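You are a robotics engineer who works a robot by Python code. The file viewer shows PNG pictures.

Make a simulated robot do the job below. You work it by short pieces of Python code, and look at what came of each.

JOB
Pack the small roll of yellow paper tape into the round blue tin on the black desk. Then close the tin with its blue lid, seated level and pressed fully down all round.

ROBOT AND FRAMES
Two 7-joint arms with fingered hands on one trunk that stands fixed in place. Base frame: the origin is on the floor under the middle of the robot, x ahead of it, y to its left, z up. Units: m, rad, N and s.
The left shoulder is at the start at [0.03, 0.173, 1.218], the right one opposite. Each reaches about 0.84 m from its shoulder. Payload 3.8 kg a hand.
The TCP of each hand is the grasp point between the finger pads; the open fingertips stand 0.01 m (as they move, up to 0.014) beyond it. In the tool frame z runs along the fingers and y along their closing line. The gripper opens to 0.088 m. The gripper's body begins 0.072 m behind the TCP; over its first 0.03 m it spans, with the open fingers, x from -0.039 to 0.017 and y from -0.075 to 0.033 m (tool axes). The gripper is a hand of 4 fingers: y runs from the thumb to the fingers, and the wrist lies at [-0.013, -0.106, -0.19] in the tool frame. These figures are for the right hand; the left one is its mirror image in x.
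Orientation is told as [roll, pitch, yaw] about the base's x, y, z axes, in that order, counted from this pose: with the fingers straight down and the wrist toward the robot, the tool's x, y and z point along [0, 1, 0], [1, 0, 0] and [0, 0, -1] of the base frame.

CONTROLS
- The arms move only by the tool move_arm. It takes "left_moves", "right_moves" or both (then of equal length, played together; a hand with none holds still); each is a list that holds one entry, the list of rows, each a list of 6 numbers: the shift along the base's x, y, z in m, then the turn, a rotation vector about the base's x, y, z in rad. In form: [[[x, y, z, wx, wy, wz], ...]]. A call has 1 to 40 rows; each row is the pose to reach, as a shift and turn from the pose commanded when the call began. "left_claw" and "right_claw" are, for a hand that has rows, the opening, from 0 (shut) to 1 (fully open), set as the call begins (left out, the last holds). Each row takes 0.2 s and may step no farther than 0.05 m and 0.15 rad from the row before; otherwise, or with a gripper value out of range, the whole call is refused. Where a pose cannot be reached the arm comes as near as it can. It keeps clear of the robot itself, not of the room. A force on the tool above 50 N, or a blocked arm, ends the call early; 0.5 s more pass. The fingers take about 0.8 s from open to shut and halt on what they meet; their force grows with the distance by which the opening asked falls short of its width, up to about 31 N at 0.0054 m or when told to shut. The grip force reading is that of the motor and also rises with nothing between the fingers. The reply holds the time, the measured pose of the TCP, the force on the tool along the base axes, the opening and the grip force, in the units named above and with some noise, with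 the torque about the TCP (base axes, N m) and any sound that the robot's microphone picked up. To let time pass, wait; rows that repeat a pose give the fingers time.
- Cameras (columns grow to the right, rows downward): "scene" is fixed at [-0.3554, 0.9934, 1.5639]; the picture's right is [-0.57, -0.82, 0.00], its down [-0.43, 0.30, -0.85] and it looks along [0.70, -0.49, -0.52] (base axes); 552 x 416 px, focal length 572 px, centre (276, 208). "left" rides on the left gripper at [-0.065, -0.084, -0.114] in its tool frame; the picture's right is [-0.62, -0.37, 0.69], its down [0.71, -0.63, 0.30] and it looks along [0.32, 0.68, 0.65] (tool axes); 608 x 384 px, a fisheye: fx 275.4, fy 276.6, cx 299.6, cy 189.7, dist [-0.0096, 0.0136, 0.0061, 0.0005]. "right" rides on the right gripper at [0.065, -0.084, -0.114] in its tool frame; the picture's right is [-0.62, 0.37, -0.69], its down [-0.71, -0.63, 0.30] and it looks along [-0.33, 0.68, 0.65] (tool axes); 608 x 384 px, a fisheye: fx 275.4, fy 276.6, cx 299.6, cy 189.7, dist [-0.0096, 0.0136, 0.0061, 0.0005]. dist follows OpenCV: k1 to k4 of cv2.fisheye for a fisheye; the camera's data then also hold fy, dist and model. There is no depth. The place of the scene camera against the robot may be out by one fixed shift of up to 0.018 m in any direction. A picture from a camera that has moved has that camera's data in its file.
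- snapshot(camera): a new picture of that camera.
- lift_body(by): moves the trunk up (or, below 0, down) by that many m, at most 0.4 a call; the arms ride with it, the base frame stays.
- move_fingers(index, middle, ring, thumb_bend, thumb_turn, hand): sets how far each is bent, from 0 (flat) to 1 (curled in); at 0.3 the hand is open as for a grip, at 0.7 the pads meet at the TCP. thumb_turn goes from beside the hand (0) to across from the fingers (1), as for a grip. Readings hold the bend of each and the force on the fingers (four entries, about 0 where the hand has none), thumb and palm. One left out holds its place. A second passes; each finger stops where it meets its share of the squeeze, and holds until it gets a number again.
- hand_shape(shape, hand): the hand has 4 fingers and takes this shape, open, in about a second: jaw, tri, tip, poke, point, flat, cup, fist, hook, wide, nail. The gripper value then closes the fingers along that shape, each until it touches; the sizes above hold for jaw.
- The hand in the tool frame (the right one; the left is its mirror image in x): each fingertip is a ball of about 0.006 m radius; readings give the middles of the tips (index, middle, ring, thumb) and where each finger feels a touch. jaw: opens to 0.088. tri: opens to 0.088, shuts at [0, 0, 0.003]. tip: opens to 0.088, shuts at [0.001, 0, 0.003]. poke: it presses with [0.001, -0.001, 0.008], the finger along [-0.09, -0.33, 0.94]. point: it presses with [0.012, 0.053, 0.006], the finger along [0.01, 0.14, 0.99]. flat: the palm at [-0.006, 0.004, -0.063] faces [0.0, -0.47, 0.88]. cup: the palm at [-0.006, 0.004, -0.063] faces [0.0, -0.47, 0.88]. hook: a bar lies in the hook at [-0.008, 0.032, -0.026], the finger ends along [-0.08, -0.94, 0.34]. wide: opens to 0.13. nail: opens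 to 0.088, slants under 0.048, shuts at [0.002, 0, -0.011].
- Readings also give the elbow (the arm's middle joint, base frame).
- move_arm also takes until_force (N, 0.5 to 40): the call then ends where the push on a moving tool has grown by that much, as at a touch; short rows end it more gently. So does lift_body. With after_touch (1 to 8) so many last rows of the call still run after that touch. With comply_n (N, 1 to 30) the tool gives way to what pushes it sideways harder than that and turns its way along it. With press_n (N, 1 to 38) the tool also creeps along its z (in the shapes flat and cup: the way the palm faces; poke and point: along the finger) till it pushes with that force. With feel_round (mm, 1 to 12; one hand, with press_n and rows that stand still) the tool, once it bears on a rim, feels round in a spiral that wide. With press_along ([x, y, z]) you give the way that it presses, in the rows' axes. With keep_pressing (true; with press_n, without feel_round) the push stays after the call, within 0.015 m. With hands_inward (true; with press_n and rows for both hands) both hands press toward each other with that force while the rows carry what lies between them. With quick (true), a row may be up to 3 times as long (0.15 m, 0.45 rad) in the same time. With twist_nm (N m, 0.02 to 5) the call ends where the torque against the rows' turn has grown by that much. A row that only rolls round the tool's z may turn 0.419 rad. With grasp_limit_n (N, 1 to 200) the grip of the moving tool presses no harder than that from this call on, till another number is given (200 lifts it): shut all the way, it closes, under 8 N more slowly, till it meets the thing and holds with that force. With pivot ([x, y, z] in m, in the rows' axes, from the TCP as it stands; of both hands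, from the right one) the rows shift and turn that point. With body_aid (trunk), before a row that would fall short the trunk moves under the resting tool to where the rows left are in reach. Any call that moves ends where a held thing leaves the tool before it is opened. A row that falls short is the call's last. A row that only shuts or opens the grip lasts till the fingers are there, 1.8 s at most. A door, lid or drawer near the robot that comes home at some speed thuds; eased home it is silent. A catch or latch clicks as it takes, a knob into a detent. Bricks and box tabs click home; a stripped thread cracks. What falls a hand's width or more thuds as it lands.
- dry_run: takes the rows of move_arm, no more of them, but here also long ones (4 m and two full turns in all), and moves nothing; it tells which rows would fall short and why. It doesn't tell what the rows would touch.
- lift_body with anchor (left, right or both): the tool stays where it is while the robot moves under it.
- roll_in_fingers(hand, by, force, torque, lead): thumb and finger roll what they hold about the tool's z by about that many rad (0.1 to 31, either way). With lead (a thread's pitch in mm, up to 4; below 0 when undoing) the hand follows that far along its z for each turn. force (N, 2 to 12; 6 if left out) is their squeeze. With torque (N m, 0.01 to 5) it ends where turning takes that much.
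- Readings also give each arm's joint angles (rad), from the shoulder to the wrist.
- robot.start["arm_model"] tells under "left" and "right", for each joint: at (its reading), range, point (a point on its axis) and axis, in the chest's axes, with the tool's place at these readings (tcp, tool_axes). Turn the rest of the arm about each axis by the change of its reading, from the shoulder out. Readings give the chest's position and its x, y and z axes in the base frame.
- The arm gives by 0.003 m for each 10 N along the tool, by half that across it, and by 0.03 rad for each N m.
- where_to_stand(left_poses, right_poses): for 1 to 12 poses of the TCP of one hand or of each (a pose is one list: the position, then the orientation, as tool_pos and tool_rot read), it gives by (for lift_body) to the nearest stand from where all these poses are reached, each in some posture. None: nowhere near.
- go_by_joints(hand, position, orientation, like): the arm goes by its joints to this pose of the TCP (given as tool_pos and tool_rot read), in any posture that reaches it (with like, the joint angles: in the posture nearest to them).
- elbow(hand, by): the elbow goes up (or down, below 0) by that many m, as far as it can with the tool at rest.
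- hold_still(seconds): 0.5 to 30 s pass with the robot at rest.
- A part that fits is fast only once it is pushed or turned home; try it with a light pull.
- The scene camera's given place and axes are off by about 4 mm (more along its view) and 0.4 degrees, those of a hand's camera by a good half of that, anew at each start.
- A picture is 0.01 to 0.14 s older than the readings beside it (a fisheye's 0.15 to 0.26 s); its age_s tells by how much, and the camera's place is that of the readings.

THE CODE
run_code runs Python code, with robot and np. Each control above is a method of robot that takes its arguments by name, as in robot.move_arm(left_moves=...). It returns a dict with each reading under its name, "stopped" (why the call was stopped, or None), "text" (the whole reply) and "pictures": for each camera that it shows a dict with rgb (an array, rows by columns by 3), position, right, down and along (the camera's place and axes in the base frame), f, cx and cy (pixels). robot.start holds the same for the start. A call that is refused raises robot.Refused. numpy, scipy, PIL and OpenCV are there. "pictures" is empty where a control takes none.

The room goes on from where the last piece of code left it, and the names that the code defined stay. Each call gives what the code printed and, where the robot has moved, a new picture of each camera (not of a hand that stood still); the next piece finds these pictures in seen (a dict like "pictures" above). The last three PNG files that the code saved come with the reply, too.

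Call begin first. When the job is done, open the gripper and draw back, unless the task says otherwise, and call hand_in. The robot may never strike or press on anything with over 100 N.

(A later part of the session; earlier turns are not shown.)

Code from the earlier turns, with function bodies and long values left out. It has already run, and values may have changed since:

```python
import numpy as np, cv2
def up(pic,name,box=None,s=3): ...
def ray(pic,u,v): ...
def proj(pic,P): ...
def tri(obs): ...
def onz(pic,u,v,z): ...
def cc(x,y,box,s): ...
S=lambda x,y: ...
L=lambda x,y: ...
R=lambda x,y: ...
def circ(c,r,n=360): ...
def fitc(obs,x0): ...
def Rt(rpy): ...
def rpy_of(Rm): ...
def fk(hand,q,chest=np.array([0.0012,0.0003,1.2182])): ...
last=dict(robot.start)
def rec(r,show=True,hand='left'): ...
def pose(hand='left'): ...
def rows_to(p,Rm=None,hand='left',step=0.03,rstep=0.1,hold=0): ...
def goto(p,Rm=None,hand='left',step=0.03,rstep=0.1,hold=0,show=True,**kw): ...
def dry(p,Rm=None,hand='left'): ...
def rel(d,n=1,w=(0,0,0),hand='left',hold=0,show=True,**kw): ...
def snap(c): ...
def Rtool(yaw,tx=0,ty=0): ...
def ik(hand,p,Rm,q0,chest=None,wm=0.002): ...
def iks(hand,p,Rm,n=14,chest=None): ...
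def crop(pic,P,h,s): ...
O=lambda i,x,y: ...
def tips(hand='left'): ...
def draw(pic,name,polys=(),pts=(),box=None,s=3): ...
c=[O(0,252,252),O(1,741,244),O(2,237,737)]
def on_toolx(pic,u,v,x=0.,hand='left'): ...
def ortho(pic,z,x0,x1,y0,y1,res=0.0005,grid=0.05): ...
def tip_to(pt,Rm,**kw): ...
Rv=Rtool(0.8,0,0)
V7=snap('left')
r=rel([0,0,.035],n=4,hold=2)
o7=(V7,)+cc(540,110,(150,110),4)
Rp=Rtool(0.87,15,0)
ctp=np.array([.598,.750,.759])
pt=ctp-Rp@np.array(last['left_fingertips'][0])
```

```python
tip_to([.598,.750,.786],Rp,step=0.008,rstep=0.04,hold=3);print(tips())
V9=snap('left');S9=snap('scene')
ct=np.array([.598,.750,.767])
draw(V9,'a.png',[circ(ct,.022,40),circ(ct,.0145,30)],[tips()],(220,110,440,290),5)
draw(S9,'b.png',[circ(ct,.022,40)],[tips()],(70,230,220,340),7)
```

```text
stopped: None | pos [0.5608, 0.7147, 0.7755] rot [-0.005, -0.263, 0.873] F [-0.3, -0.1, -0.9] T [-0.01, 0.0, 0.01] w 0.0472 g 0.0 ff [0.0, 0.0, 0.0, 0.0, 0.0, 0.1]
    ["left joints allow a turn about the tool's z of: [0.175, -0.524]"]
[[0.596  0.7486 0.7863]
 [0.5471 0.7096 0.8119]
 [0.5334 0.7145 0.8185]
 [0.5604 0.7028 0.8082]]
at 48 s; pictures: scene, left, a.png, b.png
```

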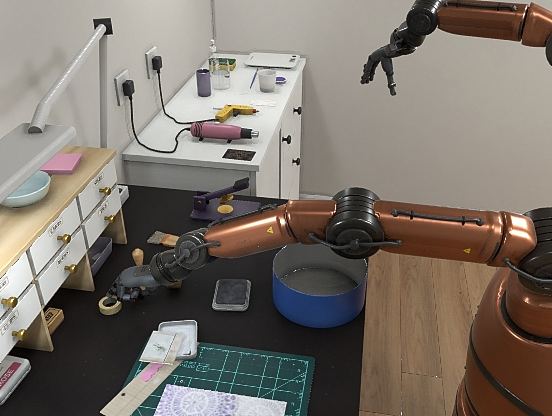

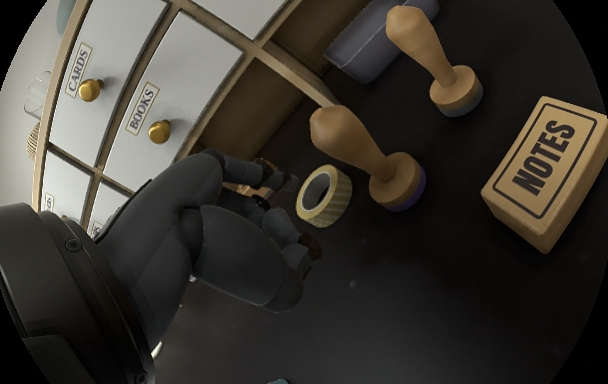

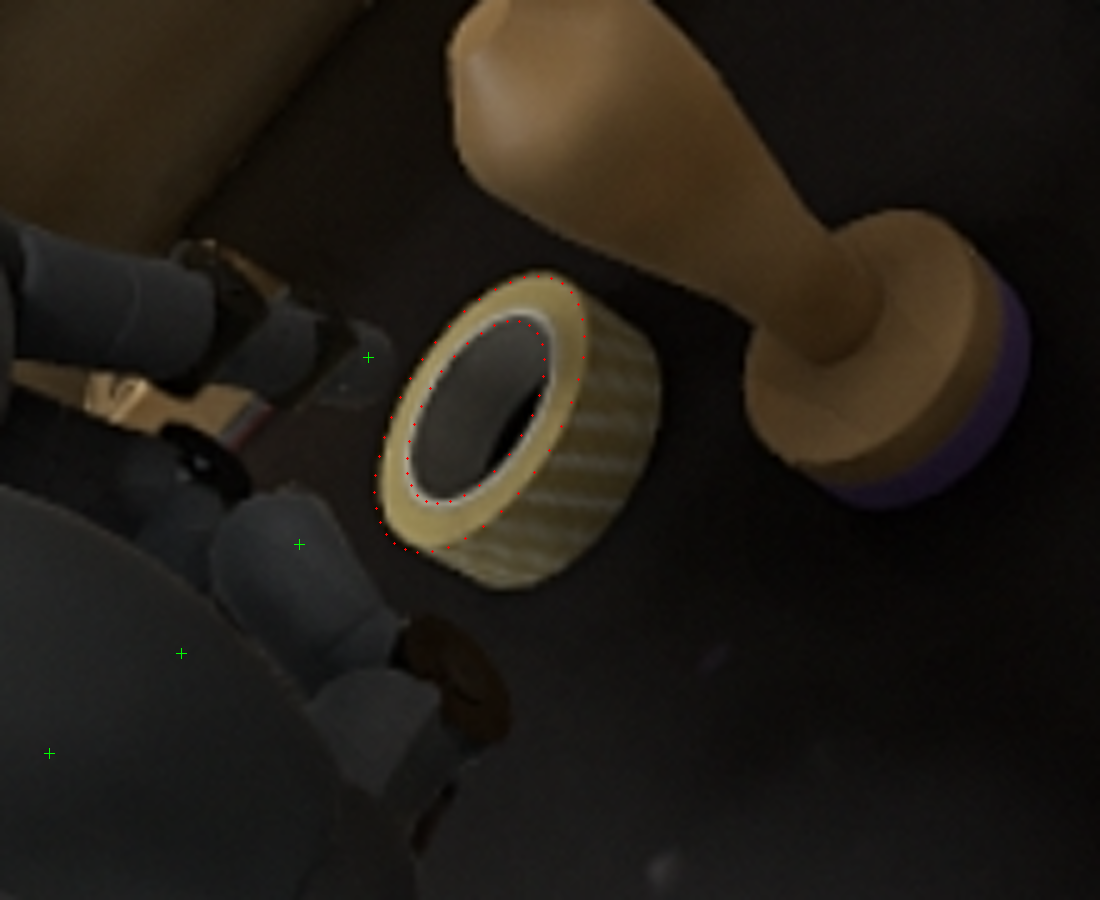

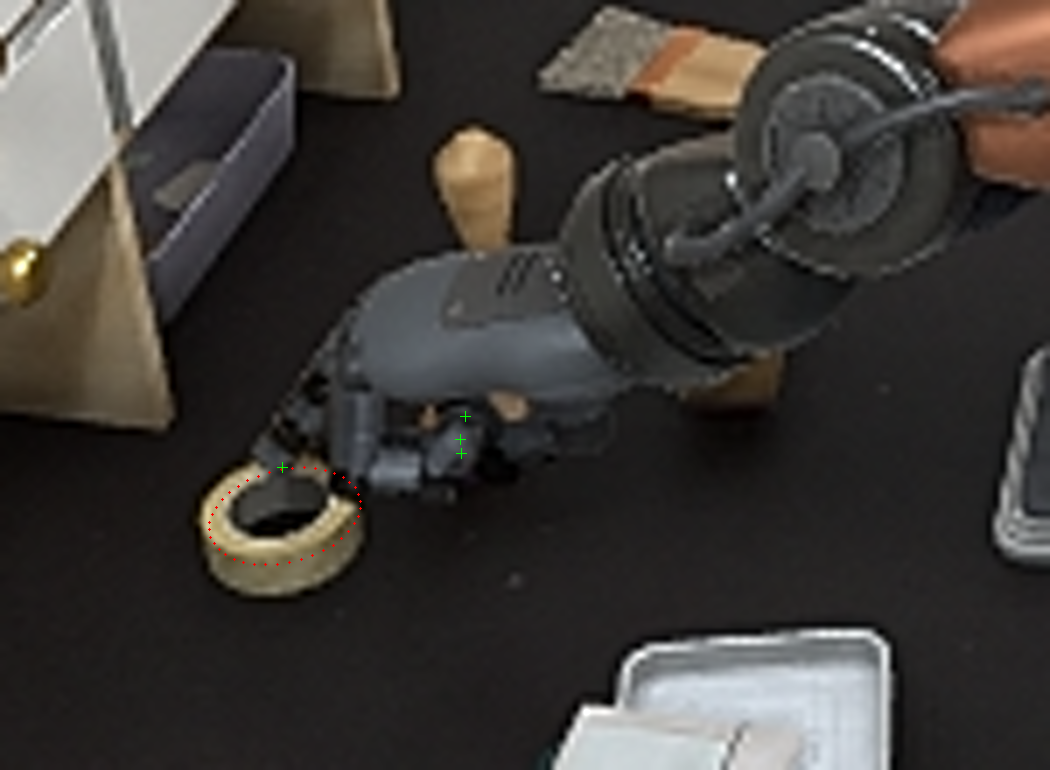

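```python
tip_to([.598,.750,.7605],Rp,step=0.003,until_force=2.5,hold=2);print(tips())
V10=snap('left');S10=snap('scene')
draw(V10,'a.png',[circ(ct,.022,40),circ(ct,.0145,30)],[tips()],(220,110,440,290),5)
draw(S10,'b.png',[circ(ct,.022,40)],[tips()],(70,230,220,340),7)
```

```text
stopped: None | pos [0.5639, 0.7181, 0.7488] rot [0.003, -0.259, 0.87] F [0.0, -0.5, -0.6] T [0.0, 0.03, -0.01] w 0.0472 g 0.0 ff [0.0, 0.0, 0.0, 0.0, 0.0, 0.1]
    ["left joints allow a turn about the tool's z of: [0.0, -0.349]"]
[[0.5992 0.7519 0.7594]
 [0.5505 0.7129 0.7853]
 [0.5369 0.7178 0.792 ]
 [0.5638 0.7062 0.7815]]
at 50 s; pictures: scene, left, a.png, b.png
```

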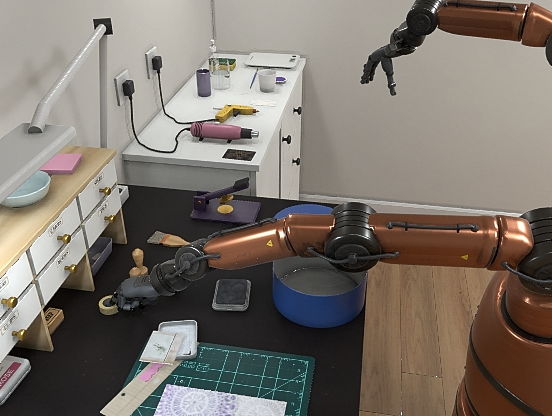

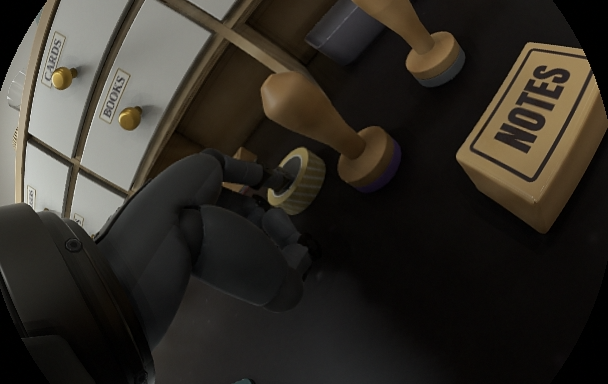

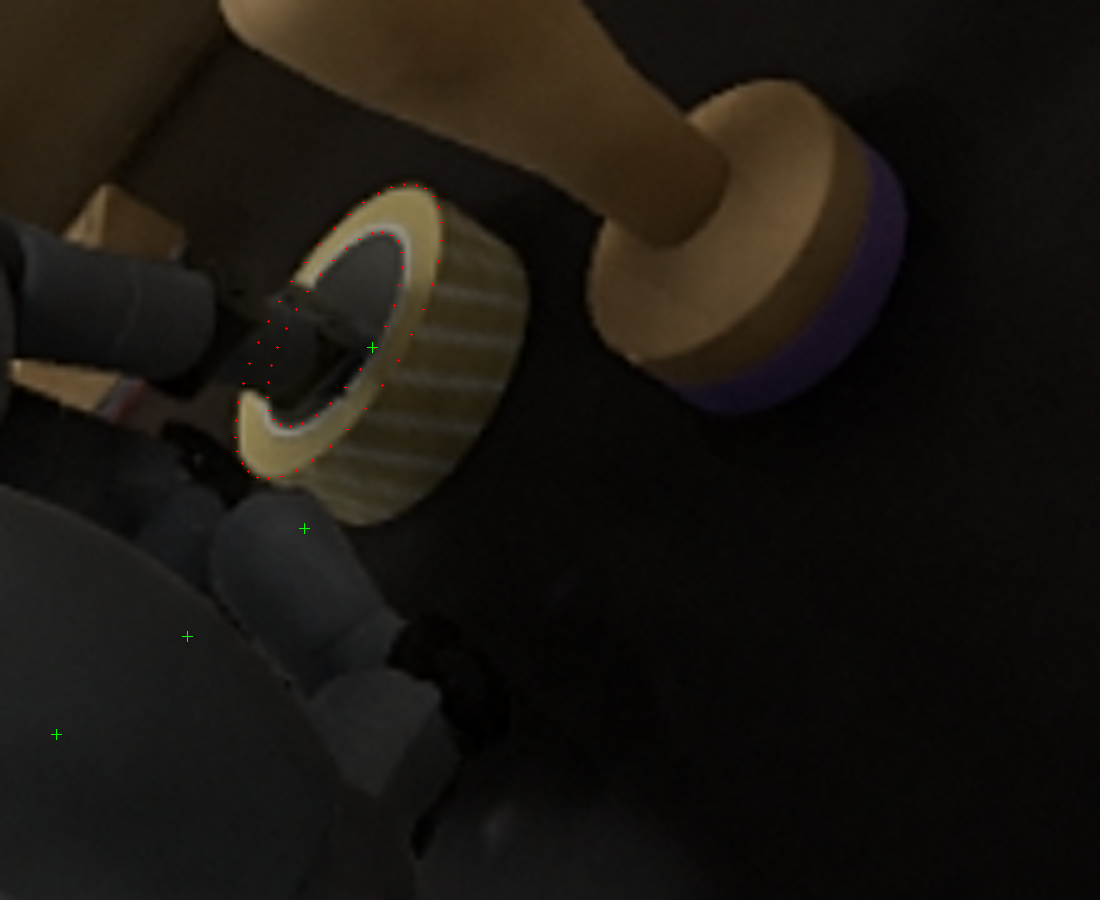

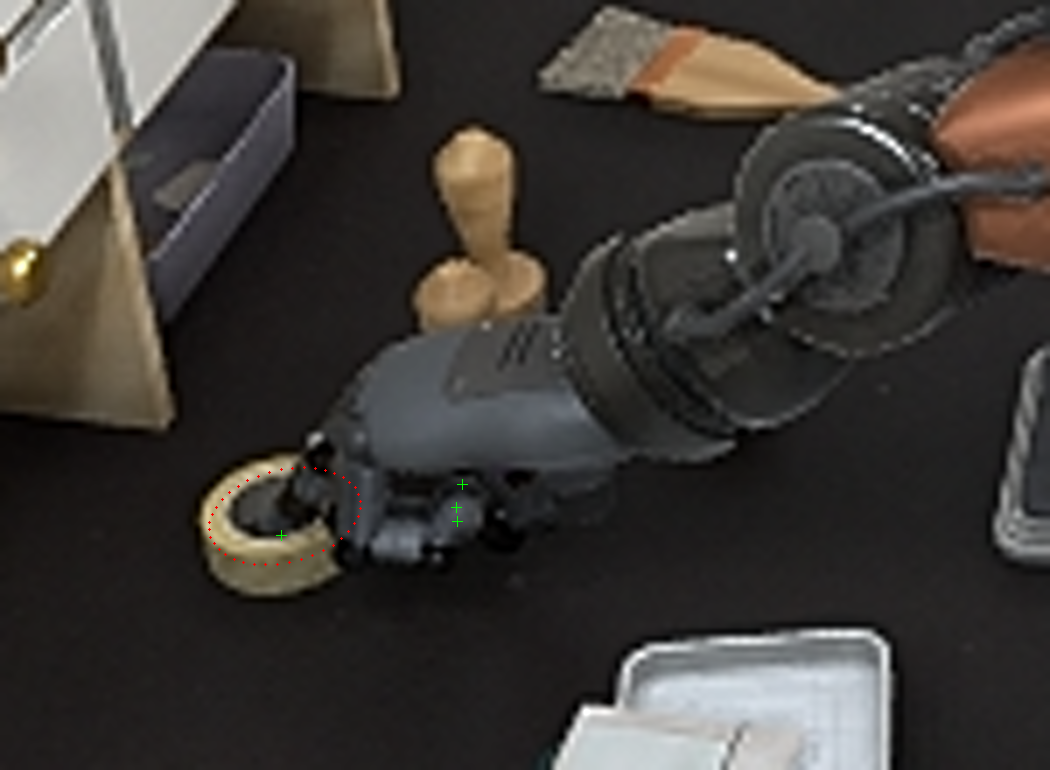

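```python
tip_to([.572,.732,.7605],Rtool(0.9,8,0),step=0.004,rstep=0.02,until_force=4);print(tips()[0])
if last['stopped'] is None:
    tip_to([.546,.708,.7600],Rtool(1.0,0,0),step=0.004,rstep=0.02,until_force=4,hold=2);print(tips()[0])
V11=snap('left');up(V11,'a.png',(150,60,500,350),3)
```

```text
stopped: None | pos [0.5368, 0.6968, 0.7586] rot [0.001, -0.143, 0.894] F [0.4, -0.1, -0.6] T [0.02, -0.03, 0.02] w 0.0472 g 0.0 ff [0.1, 0.1, 0.0, 0.0, 0.0, 0.1]
    ["left joints allow a turn about the tool's z of: [0.524, -0.524]"]
[0.5719 0.7321 0.7635]
stopped: None | pos [0.5135, 0.6688, 0.7602] rot [0.001, 0.002, 1.001] F [0.3, 0.8, -0.4] T [-0.01, 0.0, -0.04] w 0.047 g 0.0 ff [0.1, 0.0, 0.0, 0.0, 0.0, 0.0]
    ["left joints allow a turn about the tool's z of: [0.873, -0.698]"]
[0.5447 0.7078 0.7579]
at 55 s; pictures: scene, left, a.png
```

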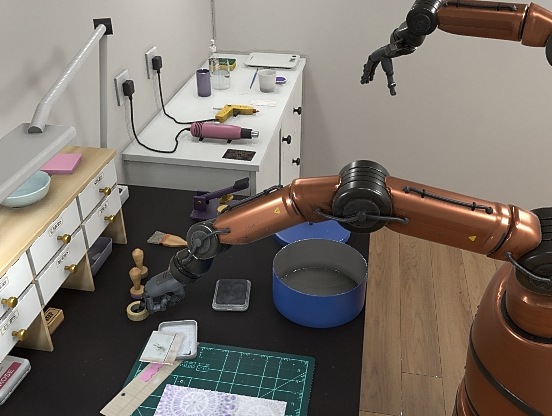

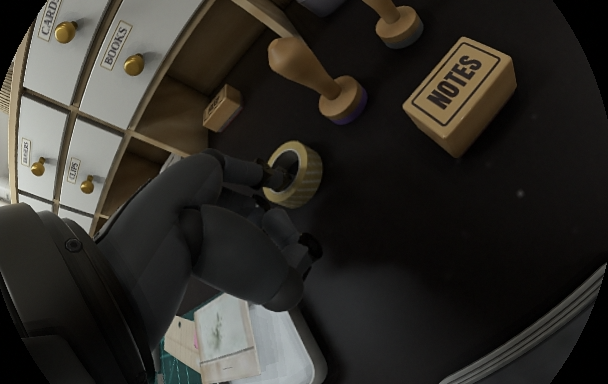

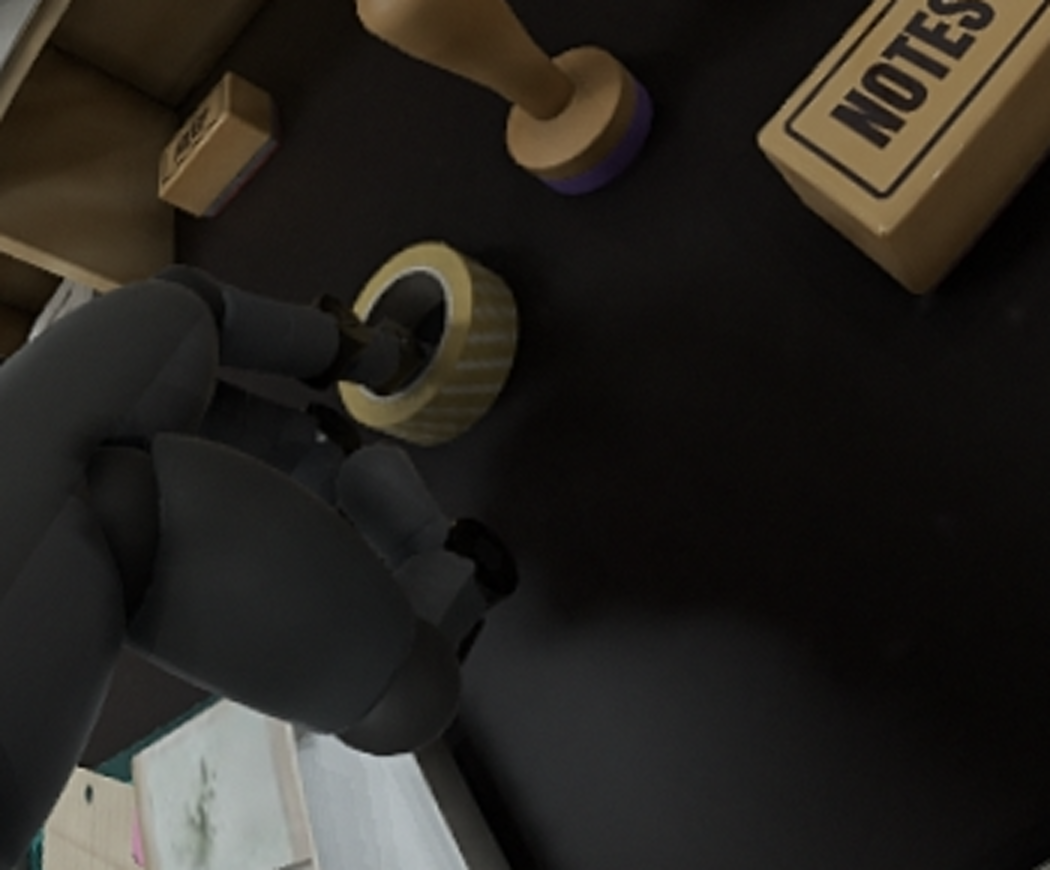

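```python
tip_to([.530,.645,.7605],Rtool(1.0,0,0),step=0.004,until_force=4,hold=1);print(tips()[0])
rel([0.001,0.005,0],n=2,show=False)
rel([0,0,0.05],n=8,hold=2)
V12=snap('left');S12=snap('scene');up(V12,'a.png',(200,100,500,350),4)
```

```text
stopped: None | pos [0.5008, 0.6056, 0.7622] rot [-0.001, 0.002, 1.001] F [-0.4, -0.9, 0.8] T [0.02, 0.0, 0.01] w 0.0472 g 0.0 ff [0.0, 0.0, 0.0, 0.0, 0.0, 0.0]
    ["left joints allow a turn about the tool's z of: [1.396, -1.047]"]
[0.532  0.6446 0.7599]
stopped: None | pos [0.5015, 0.6119, 0.8123] rot [0.001, 0.002, 1.001] F [0.9, 0.0, 0.8] T [-0.03, 0.03, 0.03] w 0.0472 g 0.0 ff [0.0, 0.0, 0.1, 0.0, 0.0, 0.0]
    ["left joints allow a turn about the tool's z of: [1.396, -1.047]"]
at 62 s; pictures: scene, left, a.png
```

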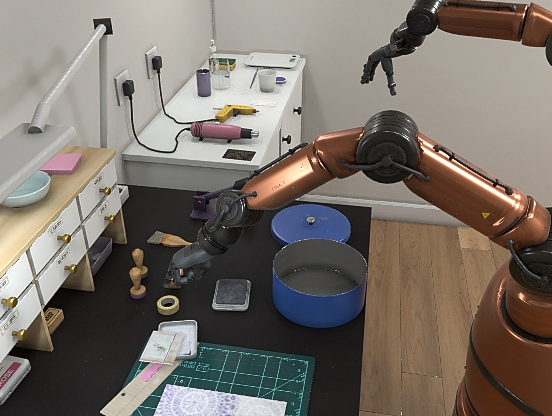

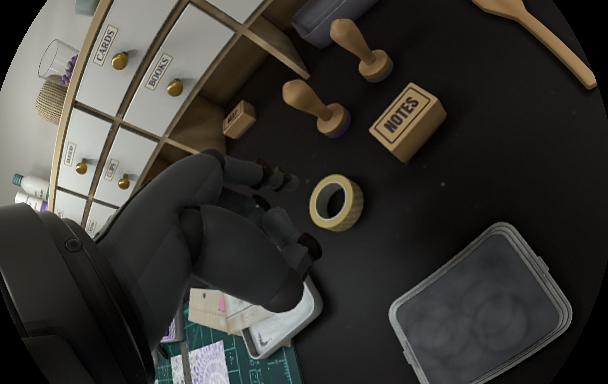

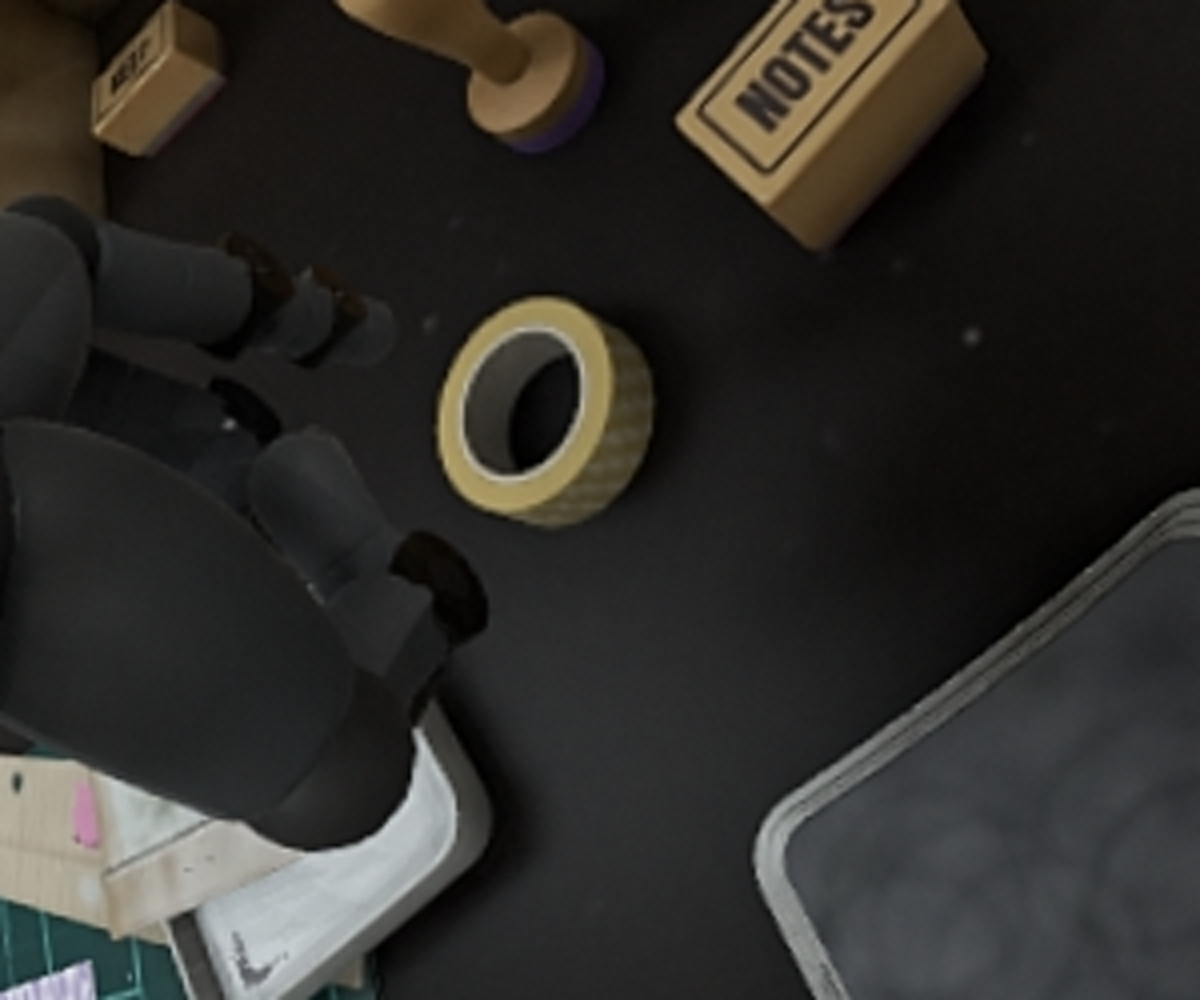

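```python
ct=onz(V12,*cc(524,404,(200,100),4),.767);print(ct)
rec(robot.hand_shape(shape='tri',hand='left'))
Rg=Rtool(1.05)
dry([ct[0],ct[1],.762],Rg)
goto([ct[0],ct[1],.795],Rg,step=0.008,hold=6,left_claw=0.75);print(last['left_fingertips'],tips())
V13=snap('left');draw(V13,'a.png',[circ(ct,.022,40),circ(ct,.0145,30)],[tips()],(220,130,480,350),4)
```

```text
[0.5297 0.651  0.767 ]
stopped: None | pos [0.5016, 0.6118, 0.8121] rot [0.001, 0.002, 1.001] F [0.3, 0.0, 0.4] T [0.02, 0.04, -0.01] w 0.0798 g 0.1 ff [0.1, 0.0, 0.1, 0.0, 0.0, 0.0]
every row is in reach
left fingertips at the last pose, as now bent (base frame): [[0.559, 0.69, 0.761], [0.545, 0.695, 0.759], [0.507, 0.655, 0.809], [0.506, 0.607, 0.761]]
stopped: None | pos [0.528, 0.6499, 0.7959] rot [-0.002, -0.002, 1.053] F [-0.9, -0.3, 0.2] T [0.01, -0.02, 0.03] w 0.0678 g 0.1 ff [0.1, 0.0, 0.1, 0.0, 0.0, 0.0]
    ["left joints allow a turn about the tool's z of: [0.873, -0.524]"]
[[-0.008, 0.0392, 0.0045], [0.0076, 0.039, 0.0024], [0.0206, -0.006, -0.0462], [0.0001, -0.0393, 0.0025]] [[0.5544 0.68   0.7915]
 [0.5407 0.6876 0.7936]
 [0.507  0.6548 0.842 ]
 [0.5085 0.6158 0.7933]]
at 66 s; pictures: scene, left, a.png
```

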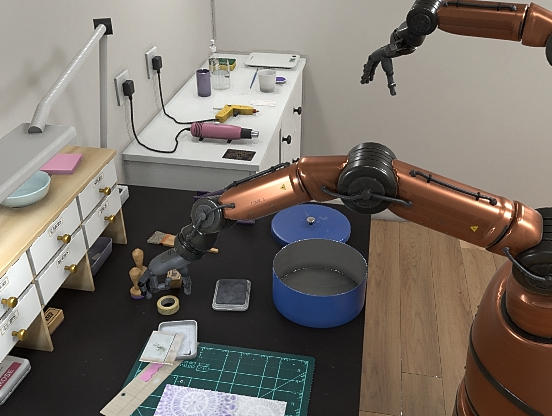

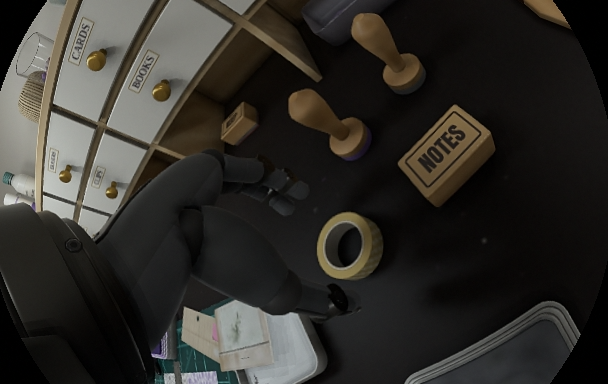

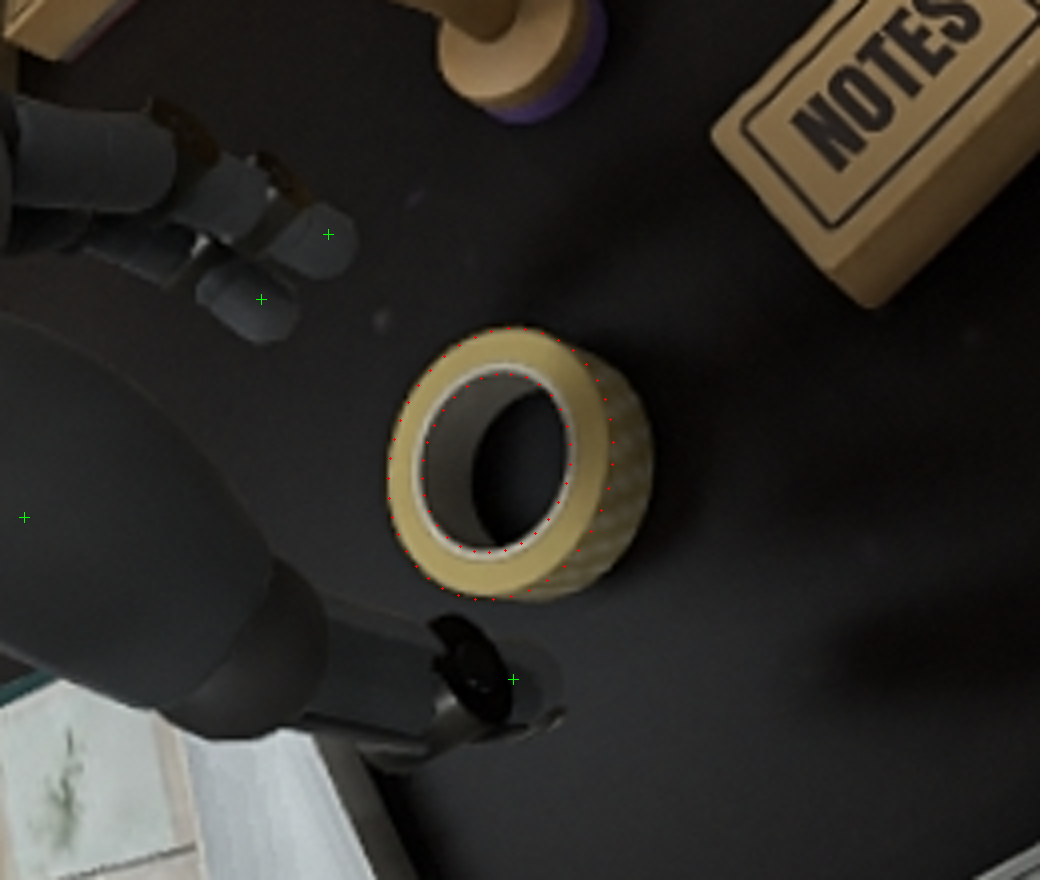

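```python
goto([ct[0],ct[1],.764],Rg,step=0.004,hold=2,until_force=3)
goto([ct[0],ct[1],.7622],Rg,step=0.002,hold=2,until_force=3);print(tips())
r=rel([0,0,0],n=8,left_claw=0.0,grasp_limit_n=6);print(r['left_fingertips'],tips())
V14=snap('left');draw(V14,'a.png',[circ(ct,.022,40)],[tips()],(220,130,480,350),4)
```

```text
stopped: None | pos [0.5309, 0.6511, 0.7637] rot [0.0, 0.0, 1.046] F [0.3, -0.2, 0.2] T [0.01, 0.0, 0.04] w 0.0678 g 0.1 ff [0.0, 0.0, 0.0, 0.0, 0.2, 0.0]
    ["left joints allow a turn about the tool's z of: [0.873, -0.524]"]
stopped: None | pos [0.5293, 0.652, 0.762] rot [-0.001, 0.0, 1.055] F [0.1, -0.2, -0.2] T [0.03, -0.01, 0.01] w 0.0678 g 0.0 ff [0.2, 0.0, 0.0, 0.0, 0.0, 0.0]
    ["left joints allow a turn about the tool's z of: [0.873, -0.524]"]
[[0.5556 0.6822 0.7575]
 [0.5419 0.6897 0.7596]
 [0.5084 0.657  0.8082]
 [0.5098 0.6179 0.7595]]
stopped: None | pos [0.5293, 0.6519, 0.7619] rot [-0.001, 0.001, 1.055] F [-0.2, -1.1, 0.7] T [0.0, -0.01, 0.0] w 0.0356 g 6.0 ff [3.3, 2.7, 0.0, 0.0, 6.0, 0.1]
    ["left joints allow a turn about the tool's z of: [0.873, -0.524]"]
[[-0.0079, 0.0224, 0.0034], [0.0079, 0.0202, 0.0032], [0.0206, -0.0037, -0.0548], [0.0001, -0.0289, 0.0017]] [[0.5472 0.6675 0.7585]
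 [0.5324 0.6734 0.7587]
 [0.5095 0.6589 0.8167]
 [0.515  0.6268 0.7602]]
at 72 s; pictures: scene, left, a.png
```

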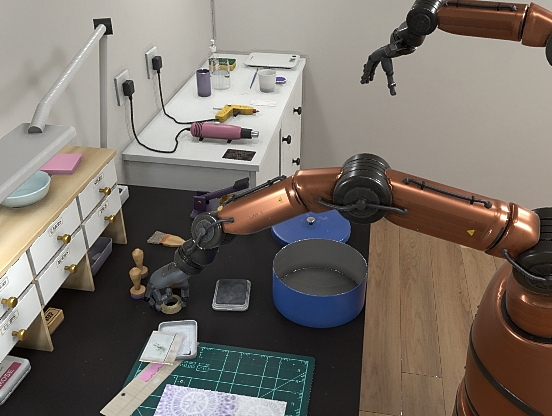

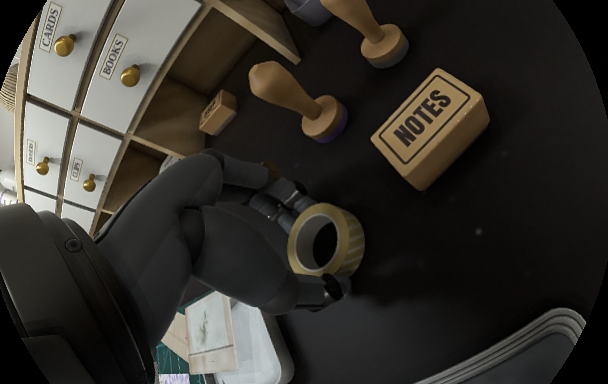

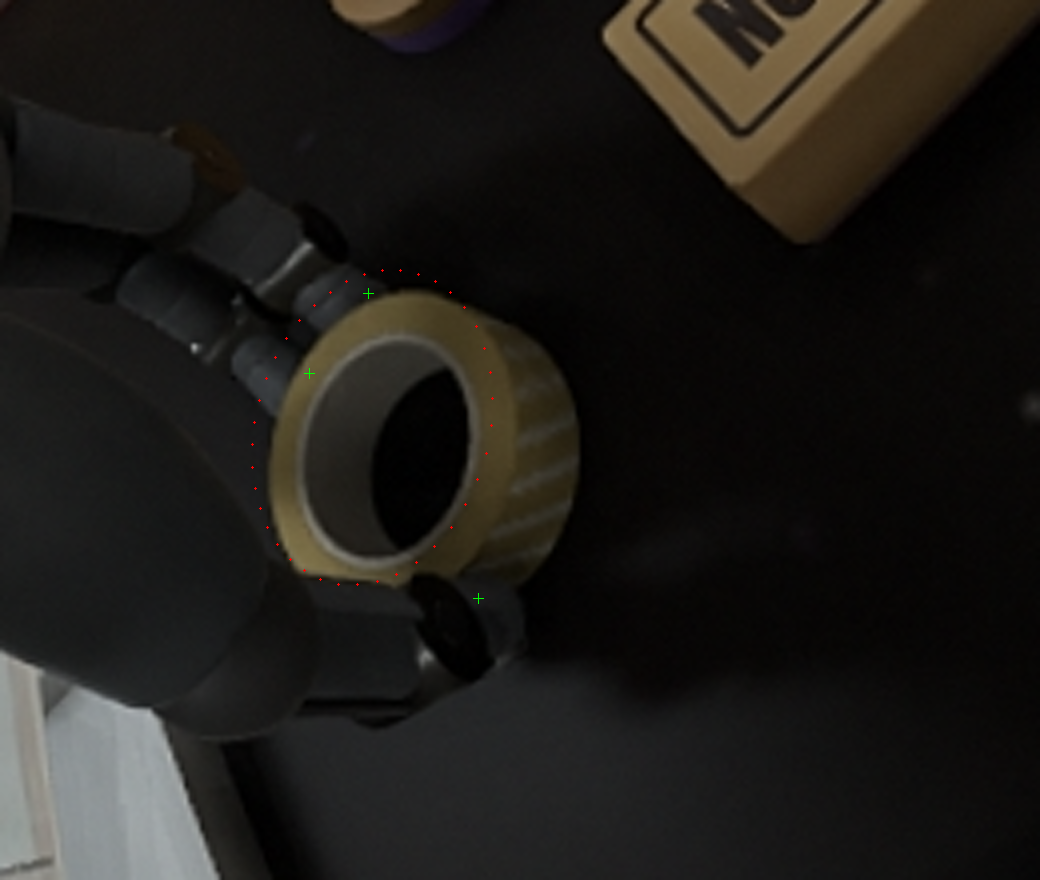

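```python
rel([0,0,.03],n=6)
goto([.50,.61,.90],Rg,step=0.015,hold=2);print(last['left_fingertips'],last['left_joint angles'])
V15=snap('left')
```

```text
stopped: None | pos [0.5305, 0.6504, 0.7917] rot [-0.001, 0.0, 1.055] F [-0.7, -0.3, -0.3] T [-0.01, -0.02, 0.0] w 0.0356 g 6.0 ff [3.3, 2.7, 0.1, 0.0, 6.0, 0.0]
    ["left joints allow a turn about the tool's z of: [0.873, -0.524]"]
stopped: None | pos [0.4978, 0.6093, 0.9007] rot [-0.001, -0.001, 1.045] F [0.0, 0.1, -0.1] T [-0.03, 0.0, 0.03] w 0.0355 g 6.1 ff [3.3, 2.7, 0.0, 0.1, 5.9, 0.0]
    ["left joints allow a turn about the tool's z of: [1.396, -1.047]"]
[[-0.0079, 0.0224, 0.0034], [0.0079, 0.0202, 0.0032], [0.0206, -0.0037, -0.0548], [0.0001, -0.0289, 0.0017]] [0.464, 0.588, -0.281, 1.26, -0.621, 0.538, 0.766]
at 76 s; pictures: scene, left
```

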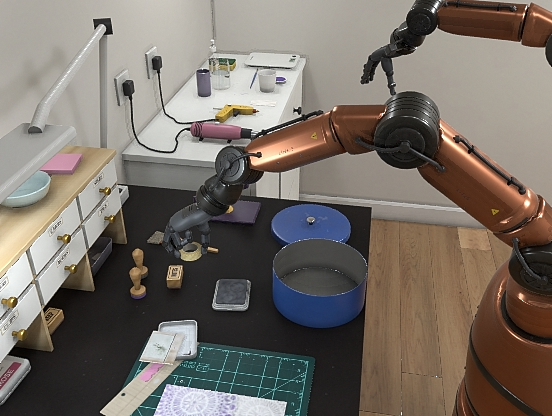

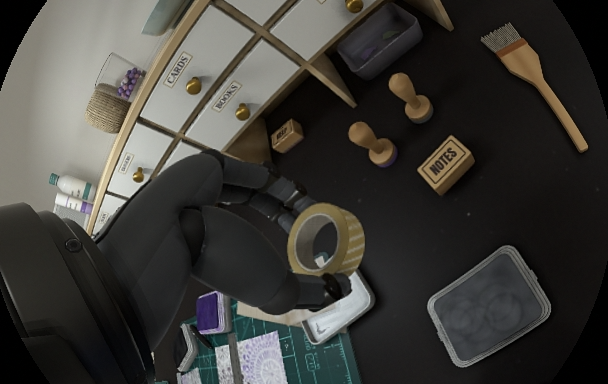

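```python
goto([.42,.48,.93],Rtool(0.7),step=0.02,hold=1)
r=rec(robot.lift_body(by=0.13,anchor='both'));print(r['left_joint angles'],r['chest position'])
goto([.37,.40,.96],Rtool(0.5),step=0.02,hold=3);V16=snap('left');S16=snap('scene');print(last['left_joint angles'])
tin=np.array([.3765,.3715,.84])
draw(V16,'a.png',[circ(tin,.0968,120)],[],None,2)
```

```text
stopped: None | pos [0.4202, 0.4794, 0.9282] rot [0.004, 0.006, 0.7] F [0.3, 0.2, -0.9] T [0.03, 0.01, 0.01] w 0.0353 g 5.5 ff [3.4, 2.5, 0.0, 0.1, 5.8, 0.0]
    ["left joints allow a turn about the tool's z of: [0.0, -2.618]"]
stopped: None | pos [0.421, 0.4801, 0.9292] rot [0.004, 0.006, 0.7] F [0.0, 0.3, 0.2] T [-0.01, -0.01, 0.01] w 0.0355 g 6.3 ff [3.1, 2.9, 0.0, 0.0, 6.0, 0.0]
    ['left hand out of reach, approached as far as the arm can: row 1']
[0.115, 0.288, -0.576, 1.995, -1.236, 0.122, 1.187] [0.0003, 0.0003, 1.0524]
stopped: None | pos [0.3694, 0.3994, 0.959] rot [-0.001, -0.001, 0.499] F [-1.3, 0.0, -0.1] T [0.02, 0.03, 0.0] w 0.0354 g 5.5 ff [3.3, 2.6, 0.0, 0.1, 5.8, 0.0]
    ["left joints allow a turn about the tool's z of: [0.0, -3.84]"]
[-0.157, -0.019, -0.688, 2.3, -1.529, 0.209, 1.29]
at 81 s; pictures: scene, left, a.png
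```

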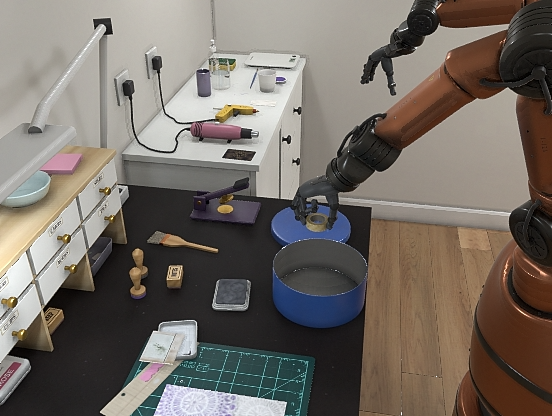

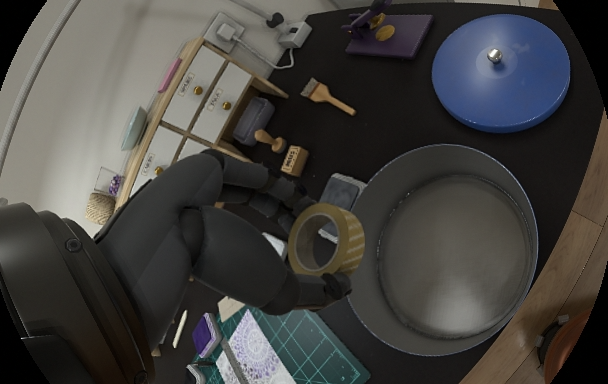

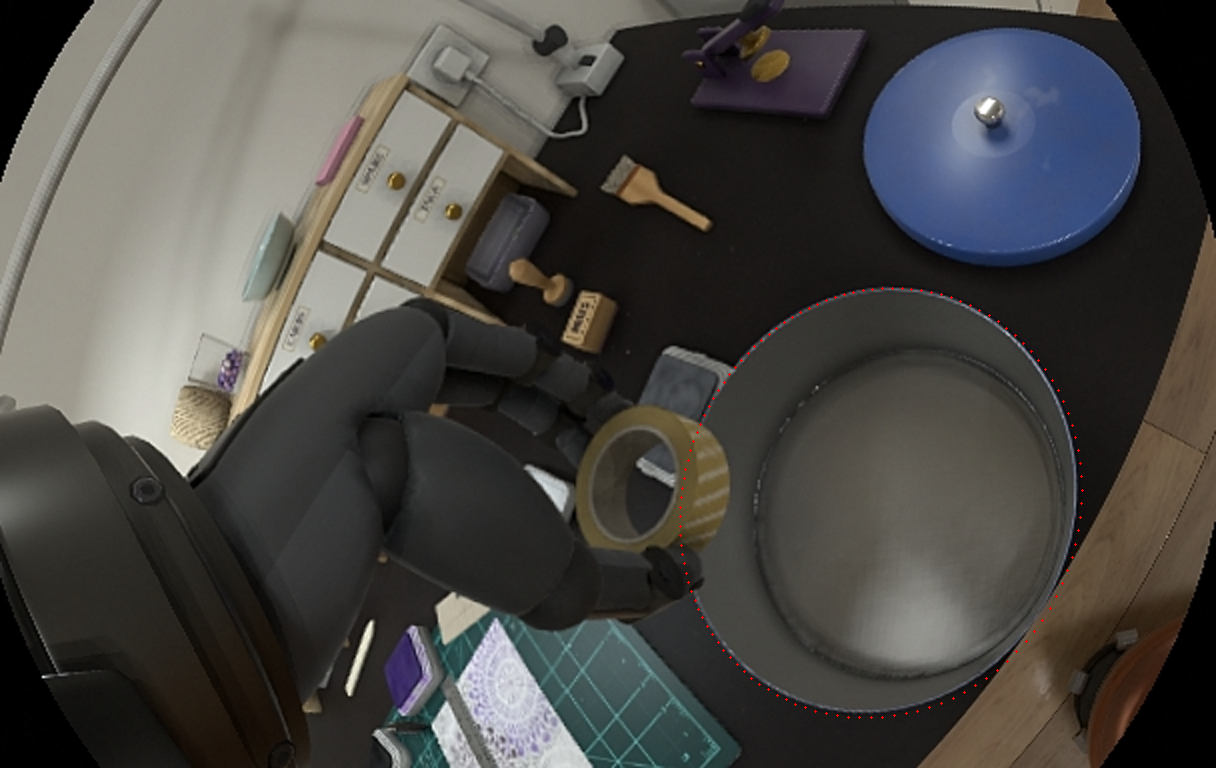

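```python
Rg2=Rtool(0.5)
pd=np.array([.3775+.015*np.cos(.5),.372+.015*np.sin(.5),.765])
dry(pd,Rg2)
goto([pd[0],pd[1],.86],Rg2,step=0.015)
goto([pd[0],pd[1],.785],Rg2,step=0.005,until_force=3,hold=1)
S17=snap('scene');V17=snap('left');up(S17,'a.png',(240,170,420,340),5)
```

```text
every row is in reach
left fingertips at the last pose, as now bent (base frame): [[0.414, 0.383, 0.763], [0.404, 0.397, 0.763], [0.377, 0.396, 0.821], [0.365, 0.366, 0.764]]
stopped: None | pos [0.3905, 0.3807, 0.8618] rot [-0.002, 0.0, 0.499] F [0.3, 0.3, -0.3] T [-0.03, -0.01, -0.01] w 0.0354 g 6.0 ff [3.2, 2.4, 0.0, 0.1, 5.6, 0.1]
    ["left joints allow a turn about the tool's z of: [5.934, -3.84]"]
stopped: None | pos [0.3922, 0.3788, 0.784] rot [-0.002, -0.005, 0.504] F [-0.7, 0.0, -0.4] T [-0.02, 0.04, -0.01] w 0.0344 g 5.9 ff [3.4, 2.1, 0.0, 0.0, 5.5, 0.1]
    ["left joints allow a turn about the tool's z of: [5.934, -3.84]"]
at 87 s; pictures: scene, left, a.png
```

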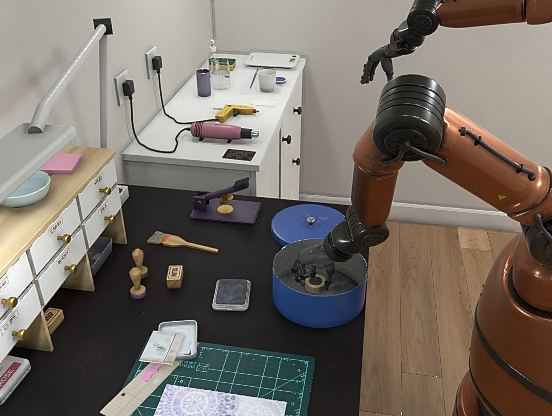

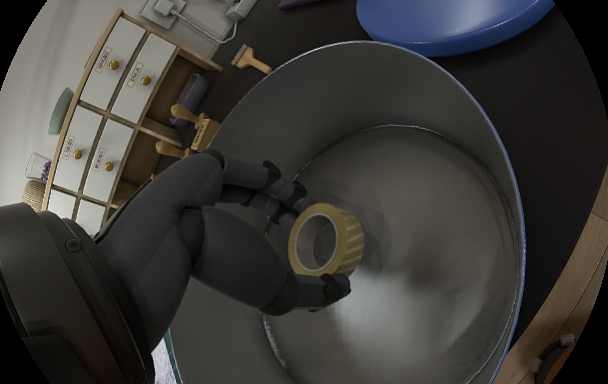

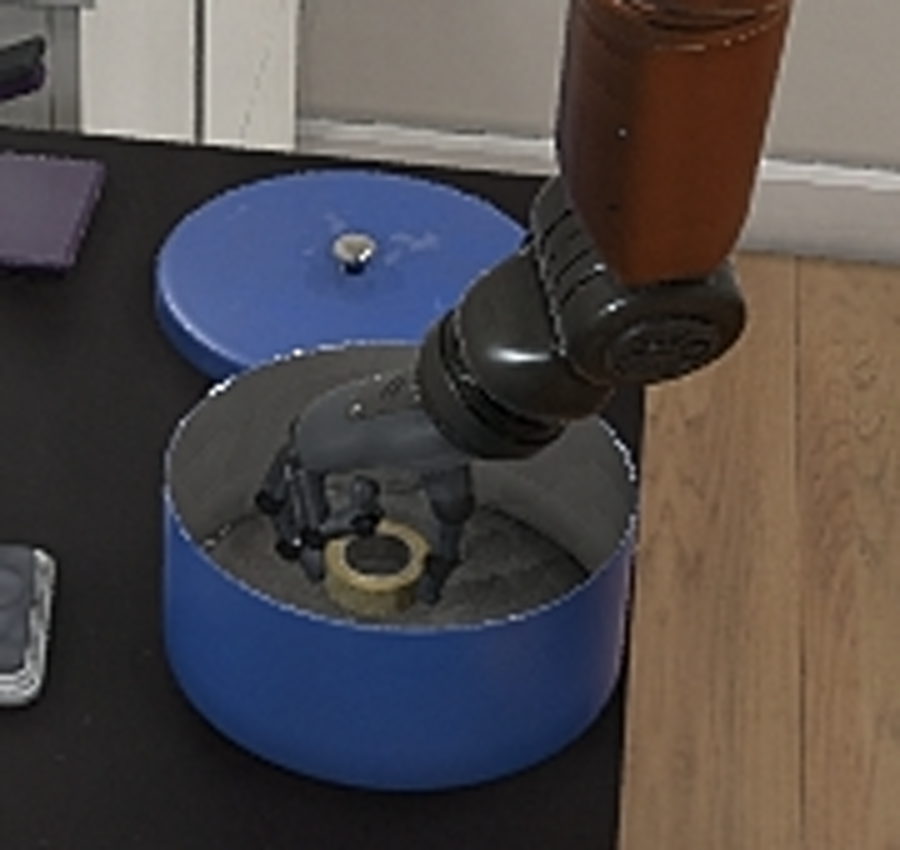

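```python
r=rel([0,0,-.025],n=17,until_force=2.0);print(tips(),r['left_fingertips'])
```

```text
stopped: stopped in row 15 (left hand): the force on the tool changed by as much as was asked; the commanded pose now lies on the row's line, as far along as the tool got | pos [0.392, 0.3787, 0.7656] rot [-0.002, -0.005, 0.504] F [-0.3, 0.3, 0.7] T [-0.01, 0.01, 0.0] w 0.0355 g 5.8 ff [3.2, 2.9, 0.1, 0.0, 6.1, 0.0]
    ["left joints allow a turn about the tool's z of: [5.934, -3.84]", "stopped in row 15 (left hand): the force on the tool changed by as much as was asked; the commanded pose now lies on the row's line, as far along as the tool got"]
[[0.4154 0.3826 0.7623]
 [0.4053 0.3947 0.762 ]
 [0.3785 0.3949 0.8203]
 [0.3666 0.3648 0.7632]] [[-0.0079, 0.0224, 0.0034], [0.0076, 0.0194, 0.0037], [0.0206, -0.0037, -0.0548], [0.0001, -0.029, 0.0023]]
at 90 s; pictures: scene, left
```

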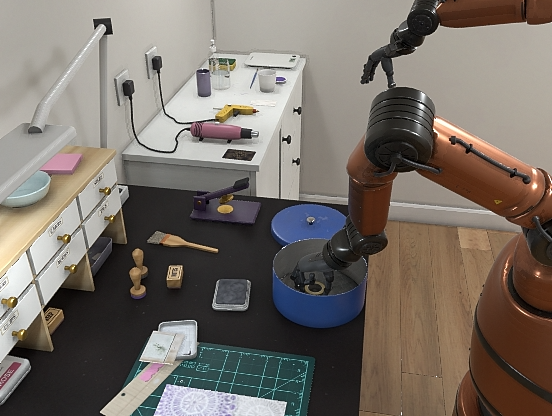

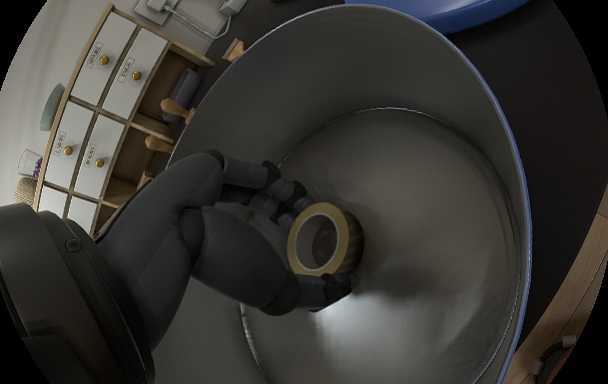

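```python
rel([0,0,0],n=6,left_claw=0.7)
rel([0,0,.04],n=6,show=False)
rel([0,0,.10],n=6,hold=3)
V18=snap('left');up(V18,'a.png',None,2)
```

```text
stopped: None | pos [0.392, 0.3787, 0.7653] rot [-0.002, -0.005, 0.504] F [0.2, 0.5, 0.0] T [0.02, 0.0, 0.0] w 0.0615 g 0.1 ff [0.0, 0.1, 0.0, 0.1, 0.0, 0.0]
    ["left joints allow a turn about the tool's z of: [5.934, -3.84]"]
stopped: None | pos [0.3918, 0.378, 0.9043] rot [-0.002, -0.005, 0.504] F [-0.2, 0.3, 0.4] T [0.01, 0.01, 0.04] w 0.0615 g 0.2 ff [0.1, 0.0, 0.0, 0.1, 0.1, 0.0]
    ["left joints allow a turn about the tool's z of: [5.934, -3.84]"]
at 95 s; pictures: scene, left, a.png
```

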